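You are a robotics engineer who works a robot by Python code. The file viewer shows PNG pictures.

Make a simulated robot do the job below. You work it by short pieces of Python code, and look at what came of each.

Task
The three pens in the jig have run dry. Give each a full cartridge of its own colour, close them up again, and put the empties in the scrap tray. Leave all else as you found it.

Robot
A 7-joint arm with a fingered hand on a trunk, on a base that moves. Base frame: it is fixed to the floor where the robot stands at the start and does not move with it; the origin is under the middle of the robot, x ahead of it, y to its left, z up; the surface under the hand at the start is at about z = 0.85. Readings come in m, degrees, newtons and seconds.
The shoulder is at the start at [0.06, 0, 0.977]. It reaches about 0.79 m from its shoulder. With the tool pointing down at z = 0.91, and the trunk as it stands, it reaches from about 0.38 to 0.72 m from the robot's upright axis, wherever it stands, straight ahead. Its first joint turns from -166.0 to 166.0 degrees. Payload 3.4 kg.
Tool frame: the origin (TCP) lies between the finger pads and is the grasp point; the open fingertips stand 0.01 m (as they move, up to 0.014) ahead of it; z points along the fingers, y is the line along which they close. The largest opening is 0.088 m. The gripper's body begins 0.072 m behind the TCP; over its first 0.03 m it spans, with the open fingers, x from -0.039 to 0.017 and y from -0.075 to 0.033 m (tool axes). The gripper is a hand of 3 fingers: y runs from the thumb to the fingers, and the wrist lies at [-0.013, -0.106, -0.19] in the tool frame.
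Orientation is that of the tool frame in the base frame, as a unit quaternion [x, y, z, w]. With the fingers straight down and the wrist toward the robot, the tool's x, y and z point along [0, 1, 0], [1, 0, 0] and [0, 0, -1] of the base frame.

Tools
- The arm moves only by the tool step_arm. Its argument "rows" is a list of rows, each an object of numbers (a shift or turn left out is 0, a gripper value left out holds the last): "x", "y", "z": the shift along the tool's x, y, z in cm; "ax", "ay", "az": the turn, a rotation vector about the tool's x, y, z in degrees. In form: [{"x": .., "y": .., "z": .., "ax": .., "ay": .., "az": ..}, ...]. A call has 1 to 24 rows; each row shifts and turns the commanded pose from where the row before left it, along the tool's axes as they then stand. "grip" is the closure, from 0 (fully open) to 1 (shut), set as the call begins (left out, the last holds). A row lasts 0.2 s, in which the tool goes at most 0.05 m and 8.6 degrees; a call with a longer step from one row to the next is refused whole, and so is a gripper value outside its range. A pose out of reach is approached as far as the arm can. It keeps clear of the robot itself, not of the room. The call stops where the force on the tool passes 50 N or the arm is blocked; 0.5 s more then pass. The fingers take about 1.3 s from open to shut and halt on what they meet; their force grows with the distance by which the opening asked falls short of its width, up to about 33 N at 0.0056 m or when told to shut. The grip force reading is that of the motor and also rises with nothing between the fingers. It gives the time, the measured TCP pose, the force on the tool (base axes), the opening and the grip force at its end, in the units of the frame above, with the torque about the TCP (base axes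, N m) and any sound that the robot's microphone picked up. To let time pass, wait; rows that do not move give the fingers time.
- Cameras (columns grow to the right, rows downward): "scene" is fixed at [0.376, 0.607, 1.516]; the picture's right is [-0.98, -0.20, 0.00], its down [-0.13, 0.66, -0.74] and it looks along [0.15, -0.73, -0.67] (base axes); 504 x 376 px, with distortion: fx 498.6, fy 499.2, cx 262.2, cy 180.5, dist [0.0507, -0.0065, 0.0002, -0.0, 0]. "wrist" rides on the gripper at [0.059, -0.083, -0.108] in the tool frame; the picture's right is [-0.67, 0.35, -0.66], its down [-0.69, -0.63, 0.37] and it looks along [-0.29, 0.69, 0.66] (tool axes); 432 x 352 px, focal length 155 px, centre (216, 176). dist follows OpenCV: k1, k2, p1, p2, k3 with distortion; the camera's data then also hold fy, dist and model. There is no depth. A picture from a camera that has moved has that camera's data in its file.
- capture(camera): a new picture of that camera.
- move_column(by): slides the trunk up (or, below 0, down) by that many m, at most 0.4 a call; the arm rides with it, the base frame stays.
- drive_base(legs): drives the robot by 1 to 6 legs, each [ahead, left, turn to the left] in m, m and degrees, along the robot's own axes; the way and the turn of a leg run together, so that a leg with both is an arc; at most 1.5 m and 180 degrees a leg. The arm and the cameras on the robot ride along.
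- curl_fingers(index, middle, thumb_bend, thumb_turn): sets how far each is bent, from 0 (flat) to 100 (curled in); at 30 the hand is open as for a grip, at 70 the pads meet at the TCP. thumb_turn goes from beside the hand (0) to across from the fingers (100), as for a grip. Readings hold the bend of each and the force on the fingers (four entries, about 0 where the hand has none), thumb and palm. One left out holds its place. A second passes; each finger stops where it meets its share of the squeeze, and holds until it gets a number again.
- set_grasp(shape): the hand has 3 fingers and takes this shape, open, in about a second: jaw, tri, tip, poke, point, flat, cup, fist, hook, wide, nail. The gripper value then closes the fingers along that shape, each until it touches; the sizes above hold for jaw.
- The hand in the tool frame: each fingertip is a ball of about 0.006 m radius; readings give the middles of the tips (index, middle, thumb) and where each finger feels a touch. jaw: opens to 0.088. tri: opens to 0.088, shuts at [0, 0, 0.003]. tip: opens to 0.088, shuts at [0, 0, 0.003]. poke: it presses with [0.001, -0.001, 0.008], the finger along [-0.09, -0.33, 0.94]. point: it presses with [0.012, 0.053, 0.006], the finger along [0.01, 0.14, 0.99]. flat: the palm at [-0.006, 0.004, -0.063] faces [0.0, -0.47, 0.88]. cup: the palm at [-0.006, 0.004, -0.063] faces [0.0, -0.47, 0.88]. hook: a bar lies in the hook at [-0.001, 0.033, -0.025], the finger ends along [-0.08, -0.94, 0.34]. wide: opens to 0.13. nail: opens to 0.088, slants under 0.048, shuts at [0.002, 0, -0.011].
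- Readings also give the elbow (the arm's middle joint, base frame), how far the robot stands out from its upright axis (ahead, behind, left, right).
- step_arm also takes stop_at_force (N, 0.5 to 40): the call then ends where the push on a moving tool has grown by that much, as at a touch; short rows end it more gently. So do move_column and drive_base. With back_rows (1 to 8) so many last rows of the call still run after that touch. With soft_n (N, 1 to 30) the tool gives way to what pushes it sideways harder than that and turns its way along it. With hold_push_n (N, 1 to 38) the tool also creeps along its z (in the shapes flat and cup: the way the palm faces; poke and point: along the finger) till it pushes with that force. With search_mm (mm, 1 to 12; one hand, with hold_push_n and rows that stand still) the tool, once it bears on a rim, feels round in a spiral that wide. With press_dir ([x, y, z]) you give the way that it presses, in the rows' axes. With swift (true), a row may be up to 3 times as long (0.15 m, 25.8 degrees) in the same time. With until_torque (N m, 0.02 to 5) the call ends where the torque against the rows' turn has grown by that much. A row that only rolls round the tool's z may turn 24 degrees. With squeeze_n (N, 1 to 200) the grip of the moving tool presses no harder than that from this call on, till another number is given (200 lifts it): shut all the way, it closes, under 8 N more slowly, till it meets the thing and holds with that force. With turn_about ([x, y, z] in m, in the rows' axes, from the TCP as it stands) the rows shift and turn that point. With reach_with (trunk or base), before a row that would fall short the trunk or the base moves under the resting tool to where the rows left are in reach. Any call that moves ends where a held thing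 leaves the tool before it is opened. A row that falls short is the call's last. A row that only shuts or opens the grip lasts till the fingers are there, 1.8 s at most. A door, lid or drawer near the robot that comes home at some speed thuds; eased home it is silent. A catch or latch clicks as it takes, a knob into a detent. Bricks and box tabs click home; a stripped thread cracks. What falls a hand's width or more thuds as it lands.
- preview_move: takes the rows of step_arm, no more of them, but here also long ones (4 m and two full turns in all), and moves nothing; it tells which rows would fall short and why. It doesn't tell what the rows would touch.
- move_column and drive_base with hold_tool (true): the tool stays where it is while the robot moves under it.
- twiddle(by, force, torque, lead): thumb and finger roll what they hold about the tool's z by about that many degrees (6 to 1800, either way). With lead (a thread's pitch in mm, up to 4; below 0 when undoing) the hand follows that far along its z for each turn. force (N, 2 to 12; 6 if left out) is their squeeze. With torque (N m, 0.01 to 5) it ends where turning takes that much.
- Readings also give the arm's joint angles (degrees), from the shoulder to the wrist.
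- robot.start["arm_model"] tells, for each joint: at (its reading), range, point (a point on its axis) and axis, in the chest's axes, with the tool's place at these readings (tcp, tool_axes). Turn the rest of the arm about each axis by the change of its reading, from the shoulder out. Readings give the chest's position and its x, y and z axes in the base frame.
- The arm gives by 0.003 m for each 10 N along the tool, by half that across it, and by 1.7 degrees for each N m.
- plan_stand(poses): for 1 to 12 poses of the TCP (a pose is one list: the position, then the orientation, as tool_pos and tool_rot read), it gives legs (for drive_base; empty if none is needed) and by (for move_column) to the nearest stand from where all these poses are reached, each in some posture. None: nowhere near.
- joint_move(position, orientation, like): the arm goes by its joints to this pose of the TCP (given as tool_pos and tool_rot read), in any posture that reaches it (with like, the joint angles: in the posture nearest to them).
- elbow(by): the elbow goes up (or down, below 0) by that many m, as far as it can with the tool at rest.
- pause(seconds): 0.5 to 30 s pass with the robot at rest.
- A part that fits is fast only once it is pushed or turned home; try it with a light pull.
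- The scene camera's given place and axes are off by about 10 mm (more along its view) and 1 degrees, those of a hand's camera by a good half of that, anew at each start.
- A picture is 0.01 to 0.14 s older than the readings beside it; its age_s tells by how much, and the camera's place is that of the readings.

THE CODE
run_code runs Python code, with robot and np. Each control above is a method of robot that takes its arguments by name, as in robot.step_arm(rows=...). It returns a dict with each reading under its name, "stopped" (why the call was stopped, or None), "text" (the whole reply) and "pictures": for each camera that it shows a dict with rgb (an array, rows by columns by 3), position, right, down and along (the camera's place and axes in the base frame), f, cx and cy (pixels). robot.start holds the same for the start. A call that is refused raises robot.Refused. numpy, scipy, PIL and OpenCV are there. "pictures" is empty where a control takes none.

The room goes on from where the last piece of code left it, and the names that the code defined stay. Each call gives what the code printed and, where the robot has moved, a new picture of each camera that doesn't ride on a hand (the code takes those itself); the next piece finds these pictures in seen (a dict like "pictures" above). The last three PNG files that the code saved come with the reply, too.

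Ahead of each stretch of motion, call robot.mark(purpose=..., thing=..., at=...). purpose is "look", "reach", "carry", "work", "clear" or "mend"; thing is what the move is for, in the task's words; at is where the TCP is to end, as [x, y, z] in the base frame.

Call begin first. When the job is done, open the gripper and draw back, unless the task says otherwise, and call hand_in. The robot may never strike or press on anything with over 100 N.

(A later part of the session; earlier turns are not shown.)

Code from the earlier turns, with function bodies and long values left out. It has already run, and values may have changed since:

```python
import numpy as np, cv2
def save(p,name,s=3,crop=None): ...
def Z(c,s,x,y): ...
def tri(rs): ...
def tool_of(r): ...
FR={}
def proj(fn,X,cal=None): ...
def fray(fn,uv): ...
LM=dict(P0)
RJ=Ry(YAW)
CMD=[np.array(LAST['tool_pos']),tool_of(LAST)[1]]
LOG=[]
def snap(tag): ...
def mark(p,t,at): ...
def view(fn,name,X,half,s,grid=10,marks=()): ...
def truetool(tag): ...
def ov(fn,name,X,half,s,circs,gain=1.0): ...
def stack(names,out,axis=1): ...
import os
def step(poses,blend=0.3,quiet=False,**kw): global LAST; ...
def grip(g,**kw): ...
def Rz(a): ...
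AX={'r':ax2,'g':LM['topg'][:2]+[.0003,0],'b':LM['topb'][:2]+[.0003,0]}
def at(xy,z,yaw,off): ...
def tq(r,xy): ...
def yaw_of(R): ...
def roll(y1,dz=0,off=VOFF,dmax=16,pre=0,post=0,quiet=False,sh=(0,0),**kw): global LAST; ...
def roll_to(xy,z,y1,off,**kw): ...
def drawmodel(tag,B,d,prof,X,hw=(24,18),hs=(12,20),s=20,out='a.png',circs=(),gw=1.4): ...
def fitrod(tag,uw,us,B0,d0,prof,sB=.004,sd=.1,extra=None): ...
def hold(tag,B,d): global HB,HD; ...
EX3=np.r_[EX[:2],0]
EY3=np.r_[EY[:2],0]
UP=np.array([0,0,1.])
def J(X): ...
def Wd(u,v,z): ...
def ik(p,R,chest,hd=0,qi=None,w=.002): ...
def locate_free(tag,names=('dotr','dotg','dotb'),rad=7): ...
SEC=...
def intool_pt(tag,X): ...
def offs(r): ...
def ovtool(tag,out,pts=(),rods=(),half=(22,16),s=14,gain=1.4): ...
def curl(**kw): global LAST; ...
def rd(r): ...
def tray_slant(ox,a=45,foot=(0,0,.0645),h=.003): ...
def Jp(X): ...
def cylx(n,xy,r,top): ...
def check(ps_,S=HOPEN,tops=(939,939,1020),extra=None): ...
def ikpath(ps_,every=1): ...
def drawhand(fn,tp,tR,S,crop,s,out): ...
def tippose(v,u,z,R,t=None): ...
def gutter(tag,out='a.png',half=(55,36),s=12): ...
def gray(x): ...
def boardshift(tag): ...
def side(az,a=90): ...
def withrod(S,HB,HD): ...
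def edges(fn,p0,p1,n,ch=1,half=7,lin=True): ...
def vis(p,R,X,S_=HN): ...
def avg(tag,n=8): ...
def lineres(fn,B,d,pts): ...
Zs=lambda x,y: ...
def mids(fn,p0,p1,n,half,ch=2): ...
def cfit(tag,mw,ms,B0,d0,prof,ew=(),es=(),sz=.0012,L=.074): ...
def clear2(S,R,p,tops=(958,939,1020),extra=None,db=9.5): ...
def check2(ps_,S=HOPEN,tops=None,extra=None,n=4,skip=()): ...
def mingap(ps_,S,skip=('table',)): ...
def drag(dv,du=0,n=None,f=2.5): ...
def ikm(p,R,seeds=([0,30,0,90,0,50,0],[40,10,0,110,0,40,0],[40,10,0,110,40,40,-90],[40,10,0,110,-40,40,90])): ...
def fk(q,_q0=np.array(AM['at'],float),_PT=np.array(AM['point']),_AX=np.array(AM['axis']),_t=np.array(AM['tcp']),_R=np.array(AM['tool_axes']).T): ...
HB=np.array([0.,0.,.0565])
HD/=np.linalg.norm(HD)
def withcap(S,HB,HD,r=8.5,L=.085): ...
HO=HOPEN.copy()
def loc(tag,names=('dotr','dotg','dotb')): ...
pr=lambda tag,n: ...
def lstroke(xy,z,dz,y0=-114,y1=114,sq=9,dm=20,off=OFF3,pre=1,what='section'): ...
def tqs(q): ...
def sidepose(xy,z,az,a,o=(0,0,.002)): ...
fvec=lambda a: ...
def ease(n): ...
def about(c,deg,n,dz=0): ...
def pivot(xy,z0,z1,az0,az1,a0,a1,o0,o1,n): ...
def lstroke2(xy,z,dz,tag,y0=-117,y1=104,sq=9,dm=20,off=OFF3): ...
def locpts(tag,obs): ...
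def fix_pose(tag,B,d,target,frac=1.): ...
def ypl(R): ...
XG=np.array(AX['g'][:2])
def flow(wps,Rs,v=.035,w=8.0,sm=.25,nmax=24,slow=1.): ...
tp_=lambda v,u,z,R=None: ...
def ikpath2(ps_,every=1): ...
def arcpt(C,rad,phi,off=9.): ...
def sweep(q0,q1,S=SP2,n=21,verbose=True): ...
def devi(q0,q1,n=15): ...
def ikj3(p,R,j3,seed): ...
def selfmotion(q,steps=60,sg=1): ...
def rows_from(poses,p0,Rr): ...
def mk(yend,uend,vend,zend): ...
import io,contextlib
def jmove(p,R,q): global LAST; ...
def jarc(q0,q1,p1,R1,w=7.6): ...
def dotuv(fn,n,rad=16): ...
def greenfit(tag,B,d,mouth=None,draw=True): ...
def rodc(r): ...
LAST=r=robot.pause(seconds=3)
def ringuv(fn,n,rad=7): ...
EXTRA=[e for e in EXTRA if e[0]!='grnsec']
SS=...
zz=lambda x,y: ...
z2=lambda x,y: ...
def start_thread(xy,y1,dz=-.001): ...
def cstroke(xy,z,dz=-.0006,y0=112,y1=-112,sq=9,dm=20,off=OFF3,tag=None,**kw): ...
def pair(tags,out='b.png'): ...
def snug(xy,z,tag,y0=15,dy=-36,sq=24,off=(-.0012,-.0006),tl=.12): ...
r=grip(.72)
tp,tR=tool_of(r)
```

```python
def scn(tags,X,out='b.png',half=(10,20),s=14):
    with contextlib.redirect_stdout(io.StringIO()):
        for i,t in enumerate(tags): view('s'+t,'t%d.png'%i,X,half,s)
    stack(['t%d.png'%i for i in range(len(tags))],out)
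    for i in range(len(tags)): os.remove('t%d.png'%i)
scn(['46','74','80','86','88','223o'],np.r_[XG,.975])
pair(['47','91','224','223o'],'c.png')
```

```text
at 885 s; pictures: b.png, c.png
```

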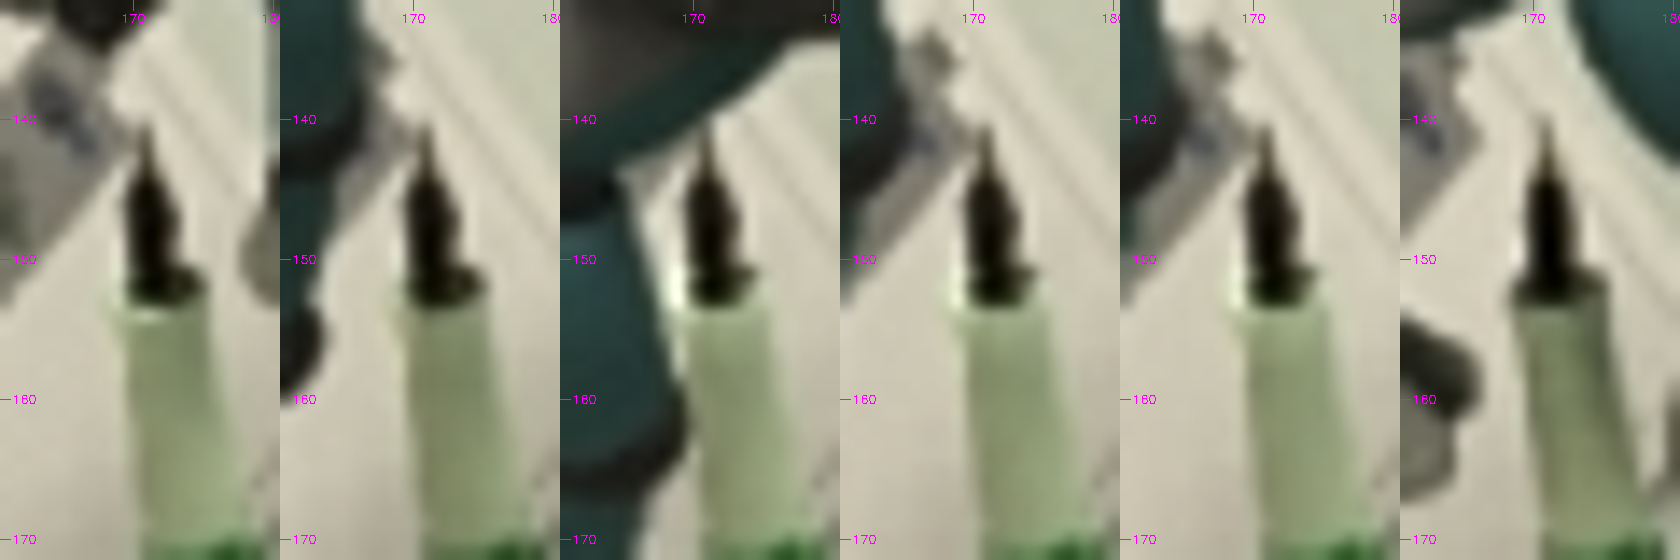

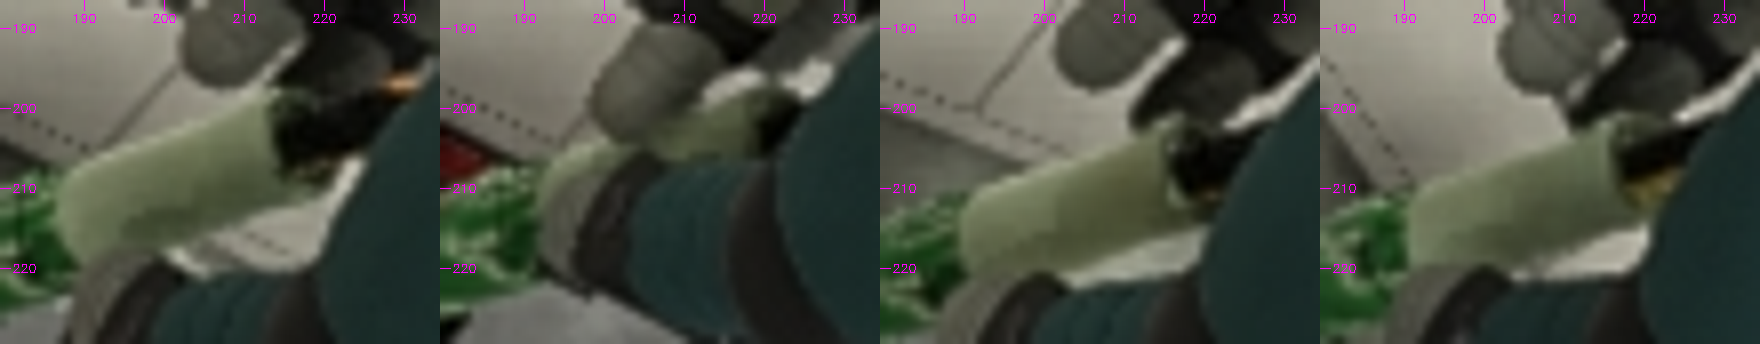

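```python
def centre(xy,z,tag,off=(0,-.001),tol=.0007):
    tp,tR=truetool(tag); e=tR.T@(np.r_[xy,z]-tp); dlt=np.r_[e[:2]-np.array(off),0]
    print('pen in tool',np.round(e*1000,1))
    if np.abs(dlt).max()<tol: return False
    r=step([(CMD[0]+CMD[1]@dlt,CMD[1])],blend=0,quiet=True); snap(tag+'c'); loc(tag+'c'); intool_pt(tag+'c',np.r_[xy,z]); return True
mark('work','green pen section: tighten',CMD[0])
centre(XG,.957,'224',off=(.0002,-.001))
```

```text
pen in tool [-1.4  0.4  1.6]
['dotr', 'dotg', 'dotb'] 224c d [-1.4  0.9 -0.4  0.2  0.2  0.2] cost 1.6 [ 0.6467 -0.014   0.9586]
in tool [ 0.2 -0.1  1.6]
at 886 s; pictures: scene
```

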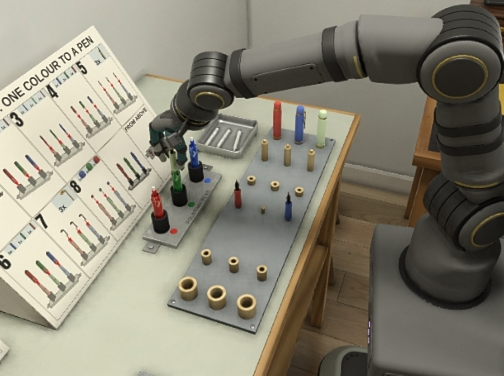

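```python
def snug2(xy,tag,dy=-25,sq=20,off=(0,-.0003),tl=.12):
    r=grip(1.0,quiet=True,squeeze_n=sq); rd(r); print(tq(r,xy)); snap(tag+'a')
    r=roll(yaw_of(CMD[1])+dy,dz=0,dmax=7,off=off,quiet=True,until_torque=tl); rd(r); print(round(yaw_of(tool_of(r)[1])),tq(r,xy))
    snap(tag); return r
r=snug2(XG,'225')
pair(['224c','225a','225'],'c.png'); scn(['224c','225a','225'],np.r_[XG,.975])
```

```text
t 887.5 bend [71.0, 70.0, 67.0, 100.0] ff [8.3, 5.8, 0.0, 0.0, 14.3, 0.0] F [-2.7, 2.6, 0.5] tips [[6.7, 3.9, 3.0], [-9.1, 5.5, 2.7], [0.3, -10.1, 2.8]] touch [[4.1, 2.8, 2.9], [-5.9, 3.7, 5.0], [-0.4, -6.4, 2.8]] None 
('torque about pen 0.014', 'F tool', array([ 0.9, -3.6, -0.5]), 'pen in tool', array([-0.9, -1.1]))
t 889.1 bend [72.0, 67.0, 67.0, 100.0] ff [11.2, 14.6, 0.0, 0.1, 18.4, 0.0] F [-3.8, 2.3, 0.5] tips [[8.9, 0.5, 2.2], [-7.2, 8.4, 3.9], [-2.2, -9.4, 1.6]] touch [[4.9, 0.5, 2.4], [-4.5, 5.8, 6.6], [-2.1, -5.6, 1.6]] None 
-46 ('torque about pen -0.017', 'F tool', array([-1.8, -4. , -0.5]), 'pen in tool', array([-1. , -0.6]))
at 889 s; pictures: scene, c.png, b.png
```

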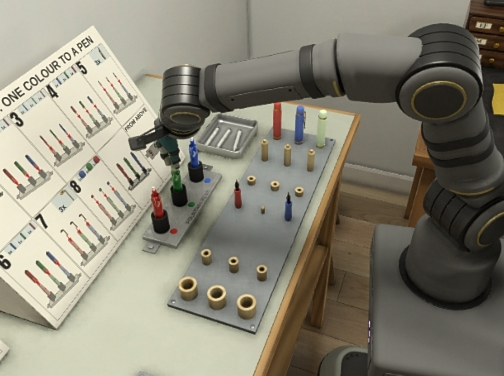

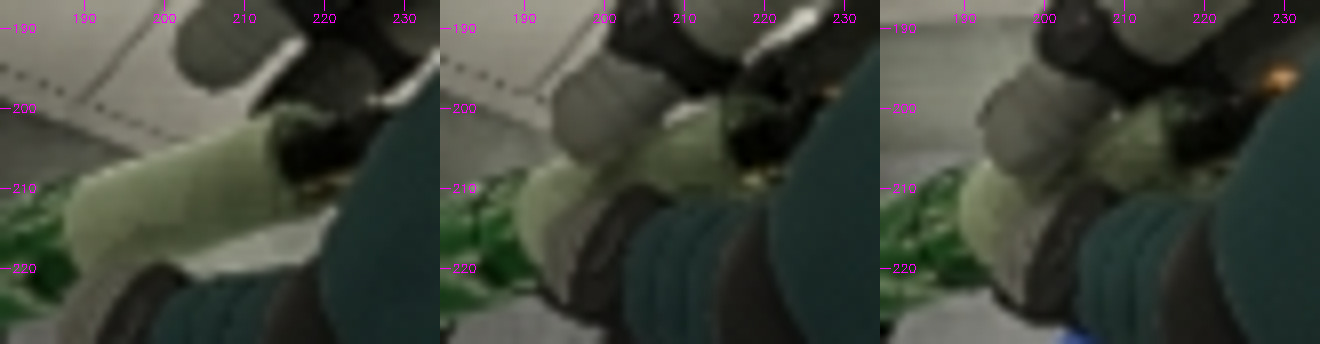

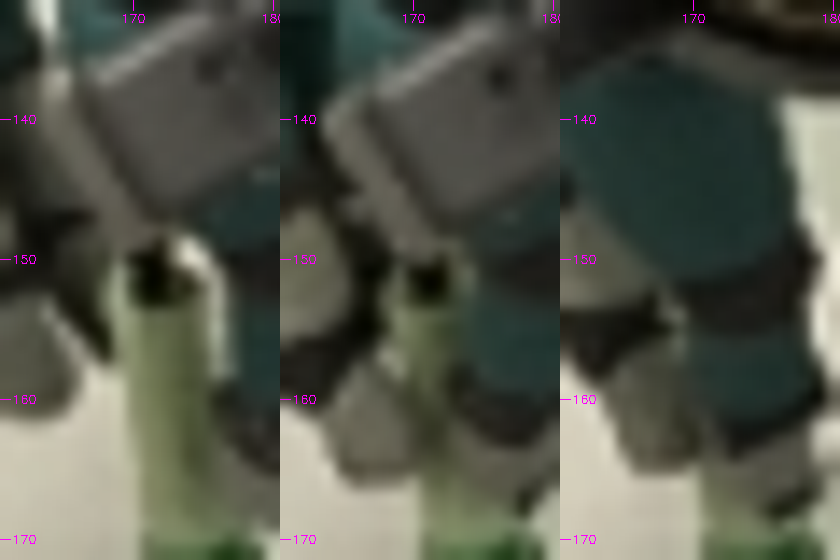

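```python
r=grip(.72); rd(r); print(CMD[0],r['tool_pos'])
snap('226'); avg('226',4); loc('226'); intool_pt('226',np.r_[XG,.957])
print(set(x.get('shape') for x in LOG))
for i,x in enumerate(LOG[:300]):
    if 'tool_pos' not in x: continue
    j=Jp(np.array(x['tool_pos']))
    if abs(j[0])<12 and 945<j[2]<980 and x['grasp_force']>10:
        k=min(('r','g','b'),key=lambda k:np.linalg.norm(np.array(AX[k][:2])-x['tool_pos'][:2]))
        print(i,x['clock'],k,x['shape'],round(yaw_of(tool_of(x)[1])),tq(x,AX[k][:2])[0][17:],[x['finger forces'][q] for q in(0,1,4)],np.round(np.array(x['fingertips'])[:,:2]*1000).astype(int).tolist(),(x['stopped'] or '')[:40],'ROLL' if 'roll' in x['text'] else '')
```

```text
t 891.5 pos [ 0.6479 -0.014   0.9581] cmd [ 0.6483 -0.0145  0.9575] rot [ -0.1  -0.1 -46.2] F [0.4, 0.0, -0.2] M [0.0, -0.01, 0.01] gap 0.0231 gf 0.0 ff [0.0, 0.0, 0.0, 0.0, 0.0, 0.0] stopped None {}
t 891.5 bend [58.0, 58.0, 59.0, 100.0] ff [0.0, 0.0, 0.0, 0.0, 0.0, 0.0] F [0.4, 0.0, -0.2] tips [[5.0, 17.8, 4.6], [-9.1, 19.2, 4.5], [0.8, -19.3, 3.5]] touch [] None 
[ 0.6483 -0.0145  0.9575] [0.6479, -0.014, 0.9581]
['dotr', 'dotg'] 226 d [-1.9  0.1  0.2  0.   0.2  0.1] cost 1.4 [ 0.646  -0.0139  0.9583]
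in tool [0.6 0.3 1.3]
{'fingers', 'jaw', 'nail', 'tip', 'poke'}
13 30.3 r jaw 0 -0.031 [8.7, 6.4, 11.2] [[6, 6], [-9, 8], [1, -7]]  
14 31.8 r jaw 0 0.017 [0.1, 6.0, 0.0] [[4, 4], [-8, 8], [5, 1]]  
17 36.8 r jaw 0 -0.011 [18.6, 10.1, 19.8] [[5, 7], [-9, 4], [0, -10]]  
18 37.8 r jaw 0 0.067 [22.8, 11.3, 25.9] [[6, 7], [-10, 3], [-1, -8]]  
19 39.1 r jaw 0 0.041 [24.8, 15.9, 22.8] [[6, 7], [-10, 3], [1, -8]]  
20 40.0 r jaw 0 0.090 [25.5, 18.5, 25.9] [[6, 7], [-9, 3], [2, -7]]  
21 42.0 r jaw 28 -0.002 [24.4, 20.7, 26.7] [[6, 7], [-9, 0], [6, -6]]  
25 48.1 r jaw 0 0.019 [30.8, 27.4, 22.8] [[9, 8], [-10, 3], [-1, -5]]  
26 50.5 r jaw 0 -0.037 [1.5, 0.1, 26.1] [[4, -8], [-8, -7], [-1, 8]] stopped in row 8: the held thing left th 
31 60.3 r tip 0 -0.021 [12.4, 0.1, 12.2] [[2, 8], [-6, -3], [0, -10]]  
32 61.8 r tip 0 0.010 [15.6, 0.1, 15.5] [[6, 8], [-7, -2], [0, -10]]  
36 69.5 r jaw 0 -0.010 [6.7, 7.5, 10.7] [[6, 6], [-10, 7], [1, -11]]  
46 89.8 r fingers 0 0.020 [1.0, 19.4, 6.6] [[5, 4], [-8, 1], [3, -13]]  
62 131.0 g tip 12 -0.001 [14.2, 0.0, 15.6] [[2, 8], [-7, -2], [1, -10]]  
63 133.4 g tip 24 -0.061 [14.2, 0.0, 16.0] [[1, 8], [-7, -2], [3, -10]]  
64 135.9 g tip 36 0.025 [10.3, 0.0, 15.3] [[1, 4], [-7, -2], [1, -7]]  
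69 146.7 g fingers -15 -0.017 [10.7, 0.1, 16.3] [[6, 10], [-9, 33], [-1, -9]]  
70 148.3 g fingers -15 -0.056 [15.0, 0.0, 16.2] [[6, 9], [-9, 33], [1, -9]]  
71 149.4 g fingers -3 -0.050 [14.4, 0.1, 18.3] [[6, 9], [-9, 33], [1, -8]]  
72 150.4 g fingers 9 -0.037 [14.8, 0.0, 15.3] [[6, 9], [-9, 33], [3, -9]]  
73 151.4 g fingers 21 -0.062 [16.1, 0.0, 16.5] [[6, 9], [-9, 33], [4, -9]]  
74 152.3 g fingers 33 -0.078 [15.6, 0.0, 18.4] [[6, 9], [-9, 33], [5, -10]]  
82 169.2 r fingers -10 -0.088 [14.7, 0.1, 17.7] [[7, 8], [-9, 33], [-3, -8]]  
83 170.1 r fingers 2 0.007 [18.5, 0.1, 16.5] [[7, 4], [-9, 33], [-10, -2]]  
84 171.0 r fingers 14 -0.022 [19.8, 0.0, 16.7] [[7, 5], [-9, 33], [-10, -1]]  
85 171.9 r fingers 26 -0.022 [18.0, 0.0, 17.8] [[6, 5], [-9, 33], [-10, -1]]  
90 182.9 r jaw 48 -0.043 [5.7, 5.9, 9.7] [[5, 4], [-8, 8], [1, -10]]  
98 198.7 r jaw 54 -0.042 [4.3, 7.0, 8.1] [[6, -1], [-10, 6], [1, -7]]  
104 214.0 r jaw 54 -0.075 [4.6, 4.4, 8.4] [[5, 5], [-9, 8], [0, -10]]  
109 225.9 r jaw -42 0.013 [5.7, 3.8, 8.8] [[5, 4], [-8, 9], [1, -10]]  
124 261.6 r jaw -42 -0.018 [7.3, 2.6, 5.7] [[5, 4], [-10, 9], [1, -11]]  
125 263.4 r jaw 55 -0.036 [4.9, 4.2, 8.0] [[5, 2], [-9, 8], [0, -11]]  
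135 285.7 r jaw 55 -0.039 [6.1, 4.6, 8.1] [[5, 6], [-9, 7], [1, -12]]  
136 287.6 r jaw 54 -0.006 [4.8, 4.3, 8.1] [[5, 5], [-9, 7], [0, -11]] stopped in row 7: the force on the tool  
138 292.6 r jaw -42 -0.028 [5.9, 3.2, 9.8] [[6, 6], [-8, 8], [1, -10]]  
139 294.6 r jaw 55 -0.000 [5.7, 5.4, 9.1] [[6, 5], [-10, 8], [1, -10]]  
148 312.7 r tip 20 -0.009 [11.1, 0.1, 11.0] [[0, 5], [-7, -3], [0, -9]]  
149 315.0 r tip 20 -0.011 [11.0, 0.0, 10.6] [[2, 5], [-7, -2], [1, -9]]  
161 346.0 g fingers -15 -0.055 [11.9, 0.1, 18.7] [[6, 7], [-9, 34], [1, -8]]  
166 352.5 g jaw -112 -0.020 [6.2, 7.6, 12.9] [[6, 5], [-11, 7], [0, -10]]  
167 352.8 g jaw -112 0.002 [5.7, 7.0, 12.9] [[6, 5], [-11, 7], [0, -10]]  
168 353.1 g jaw -112 0.020 [5.7, 6.9, 12.9] [[6, 5], [-10, 7], [0, -10]]  
169 356.5 g jaw 112 -0.063 [10.4, 9.2, 8.8] [[5, 6], [-9, -10], [12, 12]]  
174 364.1 g fingers -30 -0.050 [16.5, 0.0, 15.7] [[5, 7], [-9, 33], [-2, -10]]  
175 365.6 g fingers 38 0.018 [16.7, 0.1, 15.9] [[5, 7], [-9, 33], [-4, -10]]  
176 367.1 g fingers 114 0.035 [19.7, 0.0, 13.1] [[5, 8], [-9, 33], [-4, -10]]  
185 394.1 g jaw 114 -0.034 [7.5, 2.3, 9.2] [[6, 8], [-9, 5], [2, -9]]  
191 414.3 g jaw 114 -0.013 [8.3, 5.0, 9.0] [[7, 6], [-9, 7], [1, -10]]  
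271 599.7 b fingers -30 -0.064 [12.9, 0.0, 13.1] [[7, 6], [-10, 33], [-3, -10]]  
279 608.3 b fingers -35 -0.079 [15.3, 0.1, 18.2] [[6, 6], [-10, 33], [-3, -10]]  
280 609.9 b fingers 35 -0.042 [11.3, 0.1, 17.6] [[6, 3], [-10, 34], [4, -5]]  
287 625.6 b fingers -10 0.001 [12.4, 0.0, 11.6] [[5, 5], [-8, 34], [-4, 4]]  
291 635.1 b jaw 51 0.043 [22.2, 9.5, 31.3] [[5, 7], [-9, 6], [0, -12]]  
292 637.2 b jaw 85 -0.018 [22.1, 11.7, 33.0] [[5, 8], [-10, 6], [1, -11]]
at 891 s; pictures: scene
```

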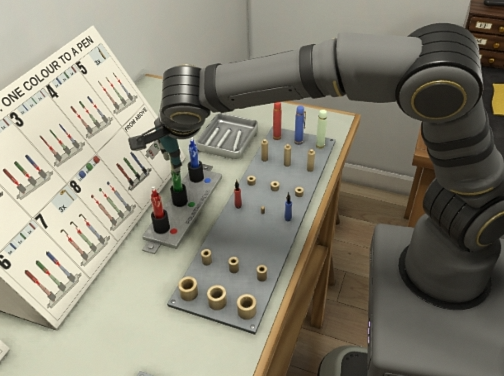

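```python
TOPS=[958,996,958]
sp=LM['sp1']
pg,Rg=at(sp[:2],.8815,55,(-.0003,-.0003))
mark('reach','red pen section',pg)
ps_=flow([np.r_[CMD[0][:2],1.022],np.r_[pg[:2]+.03*EX3[:2],1.0],np.r_[pg[:2],.94],pg],[Rz(-22)@RJ,Rz(35)@RJ,Rg,Rg],v=.03)
g=check2(ps_,HO,n=4); check2(ps_[3:9],HO,n=2); ikpath2(ps_,5); assert g>4
r=step(ps_); print(r['joint angles'])
snap('227'); avg('227',3); FR['w227']['d']=np.zeros(6)
save(FR['w227']['p'],'b.png',2)
for n in('sr1','sr2','sr3','ring3','ring2','ring1','dotr','dotg','dotb'): print(n,np.round(proj('w227',LM[n])[0],1),end=' ')
drawmodel('227',np.r_[sp[:2],.8588],UP,SEC,np.r_[sp[:2],.878],hw=(32,24),hs=(14,24),s=14)
```

```text
rows 17 max turn 8.0 shift 2.9
[(6.7, 'pen1', [0, -22, 2], 1), (6.7, 'redsec', [0, -25, -52], 16), (16.5, 'plate', [5, 21, 2], 16), (23.5, 'table', [5, 21, 2], 16)]
[(9.2, 'pen1', [5, 21, 2], 3), (62.2, 'pen2', [-9, 19, 2], 4)]
0 [-35  17 -36  94 -25  52  67] 0.0
5 [-28   1 -33 100  -8  42  15] 0.0
10 [-29  -5 -46 109  27  49 -55] 0.0
15 [ -24    8  -50  120   53   55 -103] 0.0
16 [ -23    9  -50  121   55   54 -105] 0.0
t 896.1 pos [ 0.5385 -0.0231  0.8816] cmd [ 0.5385 -0.0219  0.8815] rot [-0.3 -0.1 54.6] F [0.9, -0.6, 0.4] M [-0.02, -0.01, 0.03] gap 0.0238 gf 0.0 ff [0.1, 0.0, 0.0, 0.0, 0.0, 0.0] stopped None {}
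[-18.2, 8.5, -44.5, 120.6, 53.9, 53.4, -104.4]
sr1 [201.6 300.5] sr2 [136.2 325.6] sr3 [  4.7 376.2] ring3 [119.1  10.6] ring2 [163.2  44.7] ring1 [195.2  69.5] dotr [233.  156.1] dotg [240.2 198.7] dotb [249.5 253.9] c1.png w227 (170, 187, 234, 235) 14
c2.png s227 (223, 173, 251, 221) 14
at 896 s; pictures: scene, b.png, a.png
```

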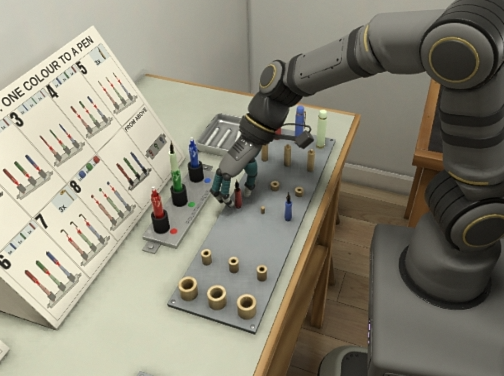

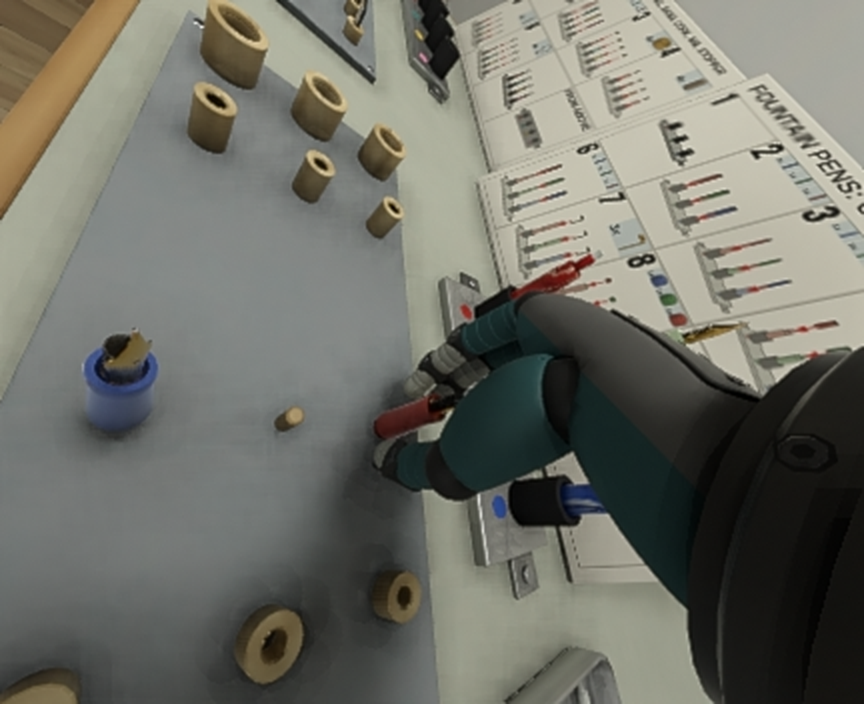

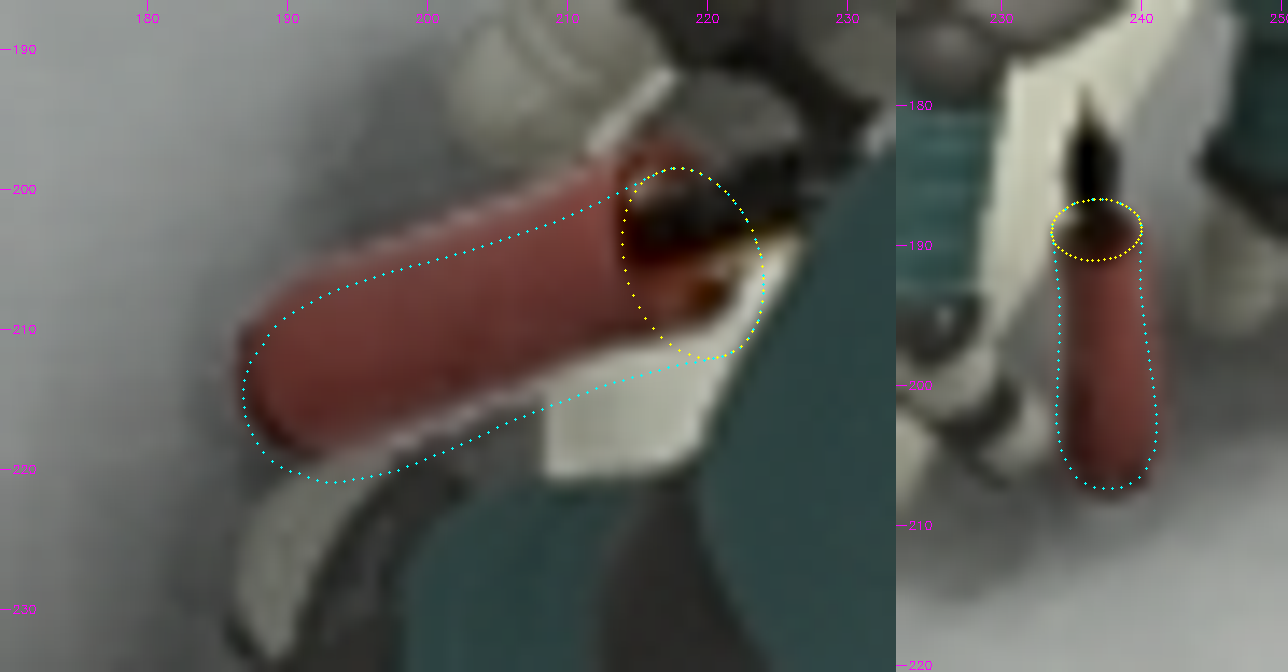

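```python
locpts('227',[('sr1',ringuv('w227','sr1',9)),('dotb',dotuv('w227','dotb',10)),('dotr',dotuv('w227','dotr',6)),('sp2',(147.0,207.3)),('ring2',ringuv('w227','ring2',8))])
zz=lambda x,y:Z((170,187),14,x,y); z2=lambda x,y:Z((223,173),14,x-896,y)
uw=[zz(236,370),zz(260,305),zz(330,262),zz(450,225),zz(580,175),zz(660,132),zz(290,452),zz(400,425),zz(520,385),zz(620,345),zz(715,322)]
us=[z2(1165,420),z2(1112,505),z2(1058,420),z2(1062,300),z2(1148,300),z2(1145,235)]
B,d=fitrod('227',uw,us,np.r_[sp[:2],.858],UP,SEC,sB=(.002,.002,.002)); e=intool_pt('227',B+.02*d)
dl=np.r_[e[:2]-np.array([-.0005,0]),0]; print(dl)
if np.abs(dl).max()<.004:
    r=step([(CMD[0]+CMD[1]@dl*.85,CMD[1])],blend=0,squeeze_n=6.5)
    r=grip(1.0,squeeze_n=6.5); rd(r); rodc(r)
```

```text
227 d [-0.4 -1.5  0.3  4.2  0.   1.5] res [-0.   0.  -0.  -0.3  0.1  0.2 -0.   0.2  0.1 -0.1]
B [ 0.538  -0.0212  0.8586] lean deg [ 0.1 -0. ] res [-0.3  0.   0.  -0.  -0.1  0.4  0.3 -0.8  0.1  0.   0.1  0.3  0.8  0.2  0.   0.2  0. ] sd [0.55 0.28 0.84 0.93 0.48]
in tool [2.5 2.3 3.3]
[0.003  0.0023 0.    ]
t 896.7 pos [ 0.5383 -0.0192  0.8812] cmd [ 0.5381 -0.0187  0.8815] rot [-0.3 -0.1 54.6] F [-0.4, -0.9, 0.2] M [0.02, -0.01, -0.02] gap 0.0238 gf 0.1 ff [0.0, 0.0, 0.1, 0.0, 0.1, 0.0] stopped None {}
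t 898.2 pos [ 0.5382 -0.0194  0.8831] cmd [ 0.5381 -0.0187  0.8815] rot [-0.3 -0.1 54.6] F [-1.4, -0.7, 0.4] M [-0.02, 0.02, 0.01] gap 0.0028 gf 4.9 ff [1.5, 3.2, 0.0, 0.0, 5.5, 0.1] stopped None {}
t 898.2 bend [70.0, 68.0, 67.0, 100.0] ff [1.5, 3.2, 0.0, 0.0, 5.5, 0.1] F [-1.4, -0.7, 0.4] tips [[5.2, 5.4, 3.2], [-10.0, 6.7, 3.5], [1.2, -11.2, 3.2]] touch [[2.2, 3.0, 3.5], [-6.8, 3.7, 4.1], [-0.9, -6.4, 4.1]] None 
rod [-2.1 -0.2] contact angles [37, 141, -79] z [np.float64(3.5), np.float64(4.1), np.float64(4.1)]
at 898 s; pictures: scene
```

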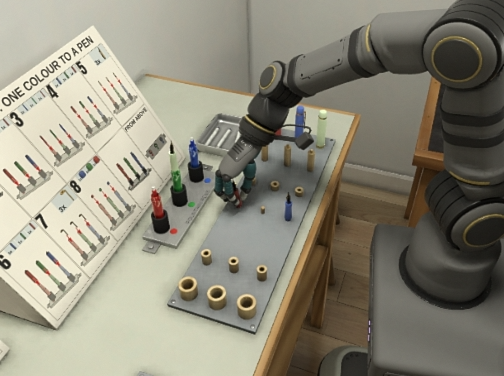

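```python
XR=np.array(AX['r'][:2])
mark('carry','red pen section',np.r_[XR,.962])
r=step([(CMD[0]+[0,0,z],CMD[1]) for z in(.006,.015,.023)],stop_at_force=4); rd(r)
EXTRA=[e for e in EXTRA if e[0]!='redsec']
if not r['stopped'] and r['finger forces'][4]>2:
    ph,Rh=at(XR,.987,45,(-.001,0))
    ps_=flow([np.r_[CMD[0][:2]+.01*EY3[:2],.95],np.r_[ph[:2]-.065*EX3[:2],.998],ph+[0,0,.01],ph],[CMD[1],Rz(48)@RJ,Rh,Rh],v=.03)
    g=check2(ps_[1:],SS,n=4,skip=('pen0',)); ikpath2(ps_,5); print(np.round([Jp(p) for p,_ in ps_[-5:]])); assert g>10
    r=step(ps_); rd(r); rodc(r)
    snap('228'); avg('228',4); loc('228')
    ov('s228','a.png',np.r_[XR,.975],(12,22),24,[],0.9); ov('w228','b.png',np.r_[XR,.975],(26,18),22,[],1.3)
```

```text
t 899.6 pos [ 0.5384 -0.0192  0.9053] cmd [ 0.5382 -0.0189  0.9048] rot [-0.3 -0.1 54.6] F [0.9, 0.5, -0.1] M [0.0, -0.01, 0.0] gap 0.0026 gf 4.5 ff [2.7, 4.6, 0.1, 0.0, 5.3, 0.1] stopped None {}
t 899.6 bend [70.0, 68.0, 67.0, 100.0] ff [2.7, 4.6, 0.1, 0.0, 5.3, 0.1] F [0.9, 0.5, -0.1] tips [[5.2, 5.4, 3.2], [-8.7, 7.0, 3.8], [1.2, -11.2, 3.2]] touch [[2.4, 3.1, 4.5], [-6.8, 4.0, 3.8], [-0.1, -6.7, 2.7]] None 
rows 10 max turn 1.9 shift 2.8
[(37.7, 'pen1', [0, -31, -14], 8), (51.0, 'plate', [-1, 0, 17], 0), (58.0, 'table', [-1, 0, 17], 0), (66.7, 'blusec', [0, -31, -7], 0)]
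0 [-20   3 -44 118  47  55 -96] 0.0
5 [-28   2 -36 104  35  53 -64] 0.0
9 [-23  18 -35  89  44  56 -63] 0.0
[[-67.  62. 993.]
 [-42.  70. 997.]
 [-18.  71. 997.]
 [ -4.  71. 992.]
 [ -0.  71. 987.]]
t 902.2 pos [0.6595 0.0564 0.9885] cmd [0.6584 0.0561 0.9875] rot [ 0.   0.  44.9] F [0.0, 0.1, -1.0] M [0.0, 0.01, -0.01] gap 0.0018 gf 6.9 ff [1.8, 6.0, 0.0, 0.0, 7.5, 0.0] stopped None {}
t 902.2 bend [70.0, 69.0, 67.0, 100.0] ff [1.8, 6.0, 0.0, 0.0, 7.5, 0.0] F [0.0, 0.1, -1.0] tips [[5.3, 5.1, 3.5], [-9.0, 7.2, 4.3], [0.0, -11.4, 4.0]] touch [[2.0, 2.0, 3.3], [-8.0, 4.4, 4.5], [-1.4, -6.9, 2.0]] None 
rod [-2.9 -0.3] contact angles [25, 137, -77] z [np.float64(3.3), np.float64(4.5), np.float64(2.0)]
['dotr', 'dotg'] 228 d [ 0.1 -0.2 -0.2 -0.1 -0.   0.3] cost 0.3 [0.6596 0.0562 0.9883]
a.png s228 (139, 156, 163, 200) 24
b.png w228 (171, 196, 223, 232) 22
at 902 s; pictures: scene, a.png, b.png
```

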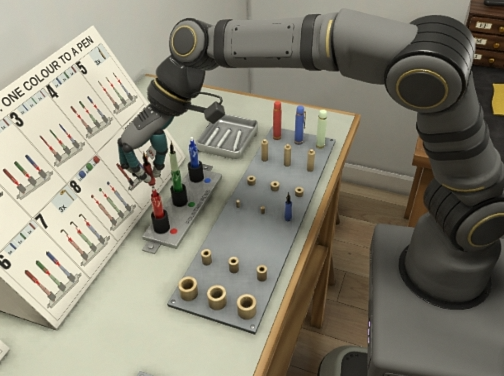

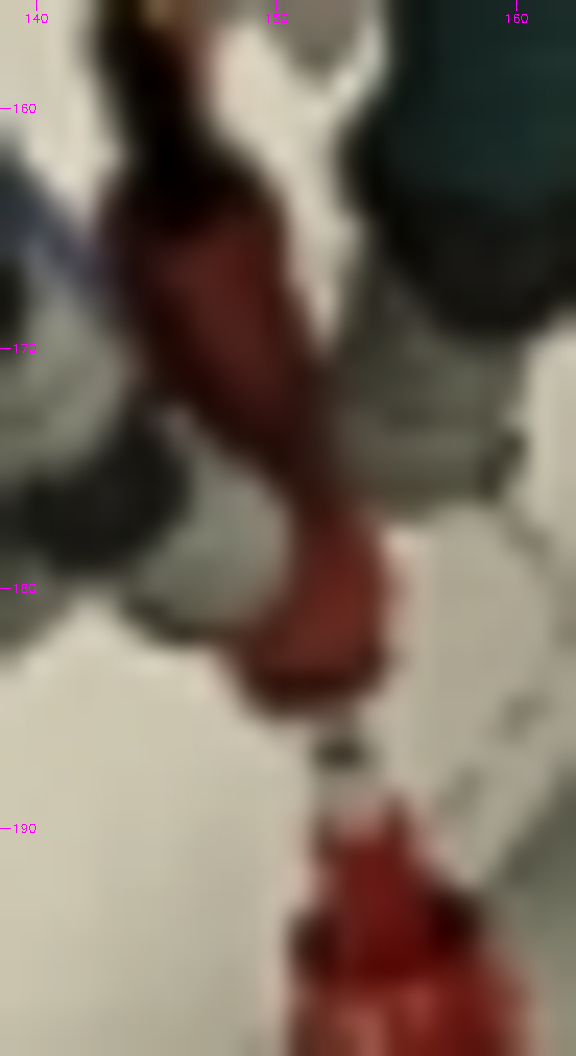

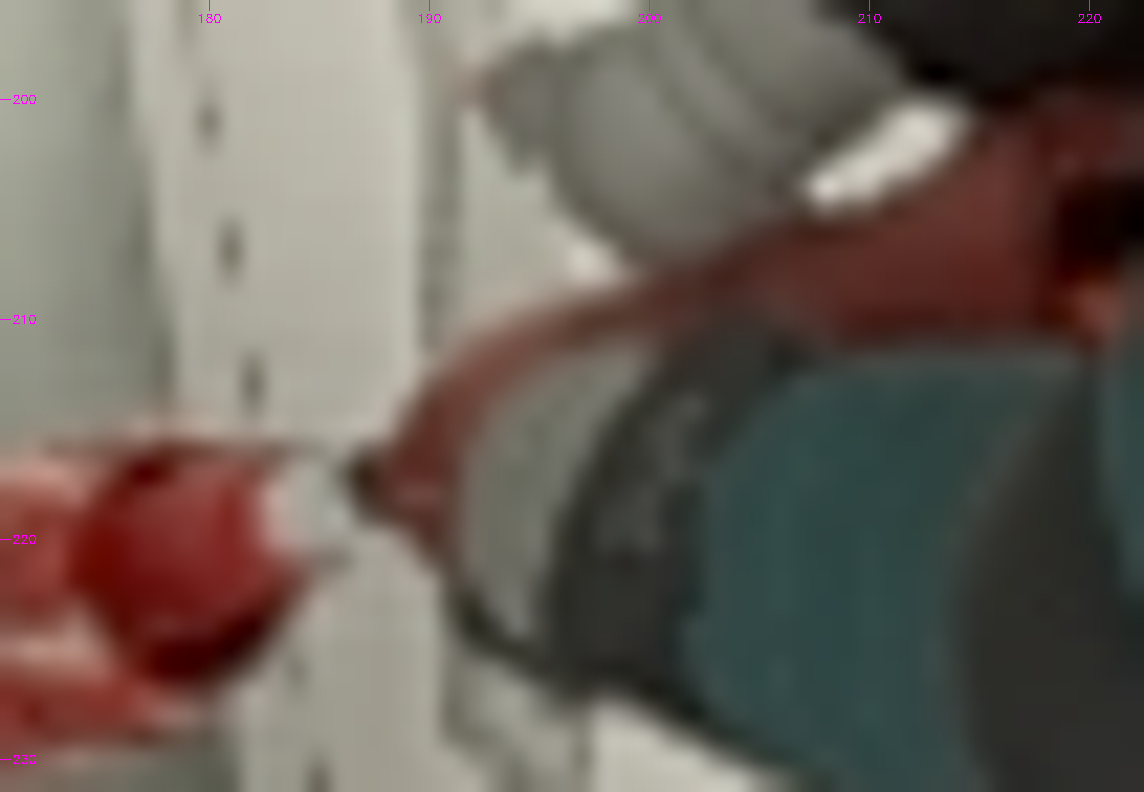

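```python
zz=lambda x,y:Z((171,196),22,x,y); z2=lambda x,y:Z((139,156),24,x,y)
uw=[zz(385,450),zz(415,390),zz(470,340),zz(540,305),zz(620,282),zz(860,208),zz(930,172),zz(985,122)]
us=[z2(398,590),z2(390,670),z2(380,530),z2(312,320),z2(287,225),z2(222,670),z2(270,715),z2(335,712),z2(97,230),z2(240,160)]
tp,tR=truetool('228')
B,d=fitrod('228',uw,us,tp-[0,0,.0235],UP,SEC,sB=(.003,.003,.001)); hold('228',B,d); print(Jp(B))
ct,e=tri([fray('s228',z2(340,752)),fray('w228',zz(368,483))]); print('tip',Jp(ct),e)
drawmodel('228',B,d,SEC,tp-[0,0,.02],hw=(36,26),hs=(14,24),s=14,circs=[(np.r_[XR,.939],.0051),(np.r_[XR,.9575],.0025)])
```

```text
B [0.6597 0.0541 0.9631] lean deg [2.4 1.4] res [ 0.1  0.1  0.1  0.  -0.2 -0.4 -0.2  0.6  0.  -0.2 -0.1  0.2  0.1  0.  -0.  -0.2  0.2 -0.3] sd [0.33 0.26 0.51 0.81 0.65]
in tool: foot [-1.8 -1.1 25.2] axis [-0.004  0.049 -0.999]
[  1.8132  69.0843 963.0926]
tip [  0.1328  70.7659 957.3444] [np.float64(0.00018999466768943922), np.float64(0.00018999466768925016)]
c1.png w228 (158, 188, 230, 240) 14
c2.png s228 (136, 157, 164, 205) 14
at 902 s; pictures: a.png
```

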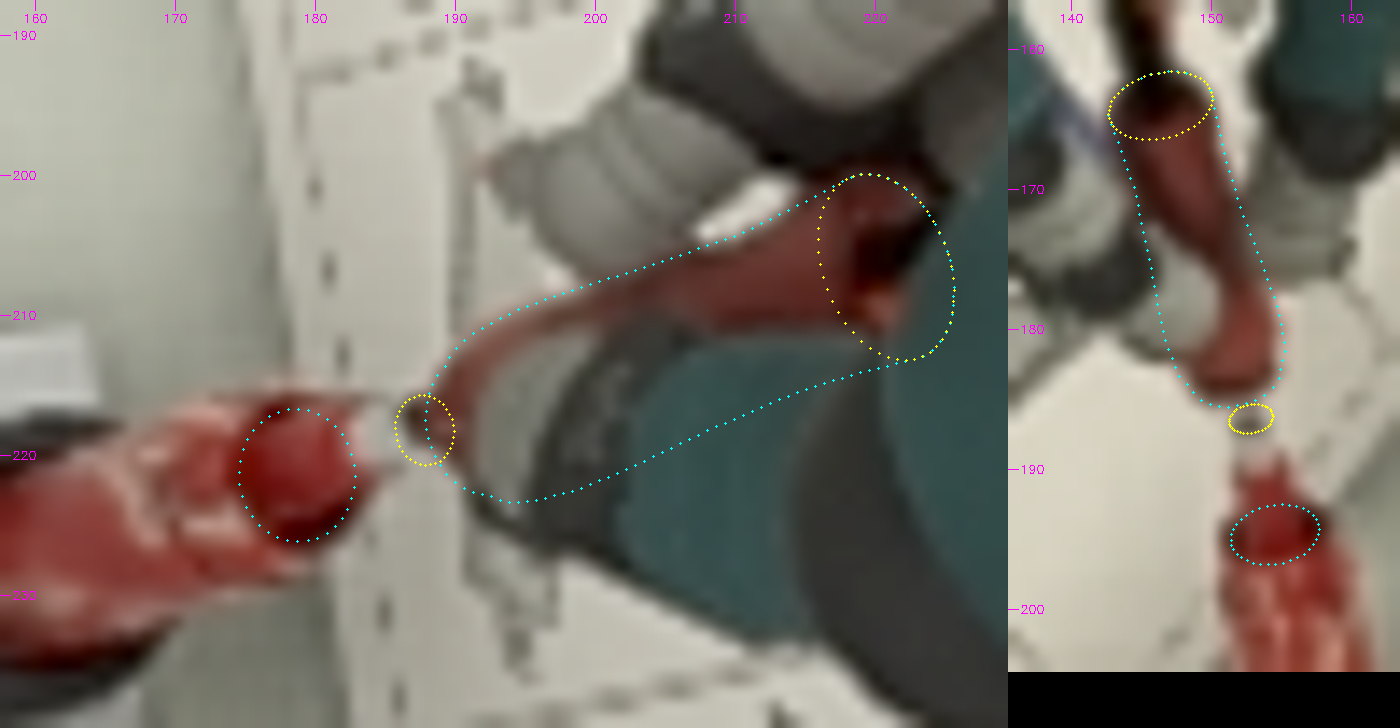

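```python
tgt=Wd(.0001,.0704,.9602)
p,R=fix_pose('228',B,d,tgt,.9); p=p+.6*(np.array(LAST['tool_pos'])-CMD[0])
r=step([(p,R)],blend=0); rodc(r)
snap('229'); avg('229',3); loc('229'); tp,tR=truetool('229'); print(Jp(tp+tR@HB))
drawmodel('229',tp+tR@HB,tR@HD,SEC,tp-[0,0,.02],hw=(36,26),hs=(14,24),s=14,circs=[(np.r_[XR,.939],.0051),(ct,.0025)])
```

```text
t 903.0 pos [0.6575 0.0578 0.9854] cmd [0.6566 0.0573 0.9852] rot [ 0.3 -2.5 44.8] F [-0.7, -0.5, 0.3] M [-0.02, 0.01, -0.01] gap 0.0018 gf 6.6 ff [1.8, 6.0, 0.1, 0.1, 7.5, 0.0] stopped None {}
rod [-2.8 -0.6] contact angles [29, 136, -75] z [np.float64(2.8), np.float64(3.9), np.float64(2.6)]
['dotr', 'dotg'] 229 d [ 0.2 -0.4 -0.3 -0.2 -0.1  0.5] cost 1.4 [0.6577 0.0574 0.9851]
[  0.6116  70.5881 959.8593]
c1.png w229 (157, 189, 229, 241) 14
c2.png s229 (138, 159, 166, 207) 14
at 903 s; pictures: scene, a.png
```

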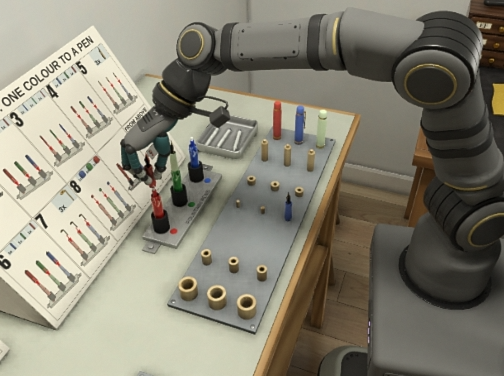

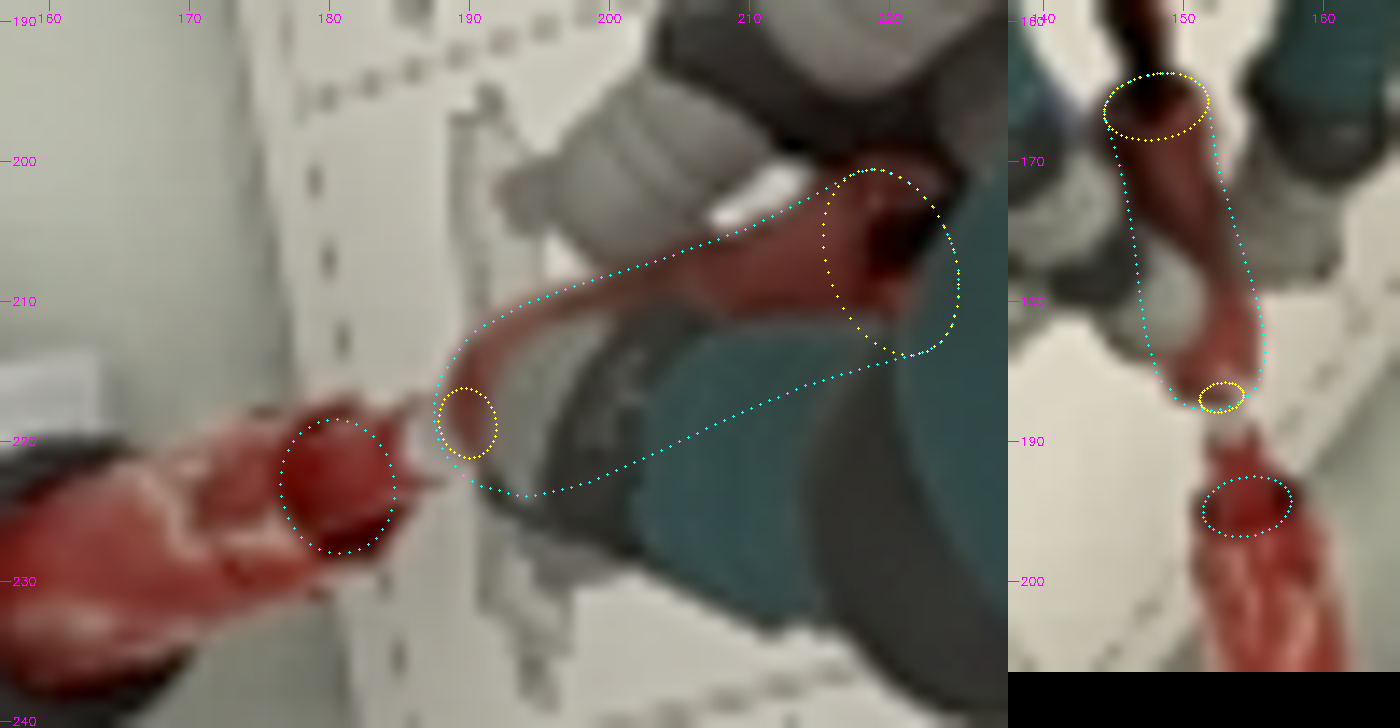

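```python
p,R=CMD[0].copy(),CMD[1].copy()
r=step([(p-[0,0,z],R) for z in(.004,.009,.014,.018,.021,.023,.025)],stop_at_force=2.5,blend=0); rd(r); rodc(r)
snap('230'); avg('230',3); loc('230'); tp,tR=truetool('230'); print(Jp(tp+tR@HB))
drawmodel('230',tp+tR@HB,tR@HD,SEC,tp-[0,0,.02],hw=(36,26),hs=(14,24),s=14,circs=[(np.r_[XR,.939],.0051)])
```

```text
t 905.3 pos [0.6566 0.0582 0.9627] cmd [0.6566 0.0573 0.9627] rot [ 0.4 -2.6 44.8] F [0.5, -0.5, 2.9] M [-0.03, -0.01, 0.0] gap 0.0023 gf 6.9 ff [1.9, 6.9, 0.0, 0.0, 7.6, 0.0] stopped stopped in row 7: the force on the tool changed by as much as was asked; the commanded pose now lies on the row's line, as far along as the tool got {}
t 905.3 bend [70.0, 69.0, 67.0, 100.0] ff [1.9, 6.9, 0.0, 0.0, 7.6, 0.0] F [0.5, -0.5, 2.9] tips [[5.3, 5.1, 3.5], [-10.8, 6.9, 2.0], [0.0, -11.4, 4.0]] touch [[2.5, 2.5, 2.3], [-9.0, 4.0, 3.5], [-1.0, -6.4, 3.6]] stopped in row 7: the force on the tool changed by as much as was asked; the commanded pose now lies on the row's line, as far along as the tool got 
rod [-2.9  0. ] contact angles [25, 147, -74] z [np.float64(2.3), np.float64(3.5), np.float64(3.6)]
['dotr', 'dotg'] 230 d [ 2.1  1.  -0.3  0.2 -0.3  0.2] cost 2.4 [0.6587 0.0592 0.9624]
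[  1.3451  72.5953 937.1775]
c1.png w230 (158, 186, 230, 238) 14
c2.png s230 (139, 170, 167, 218) 14
at 905 s; pictures: scene, a.png
```

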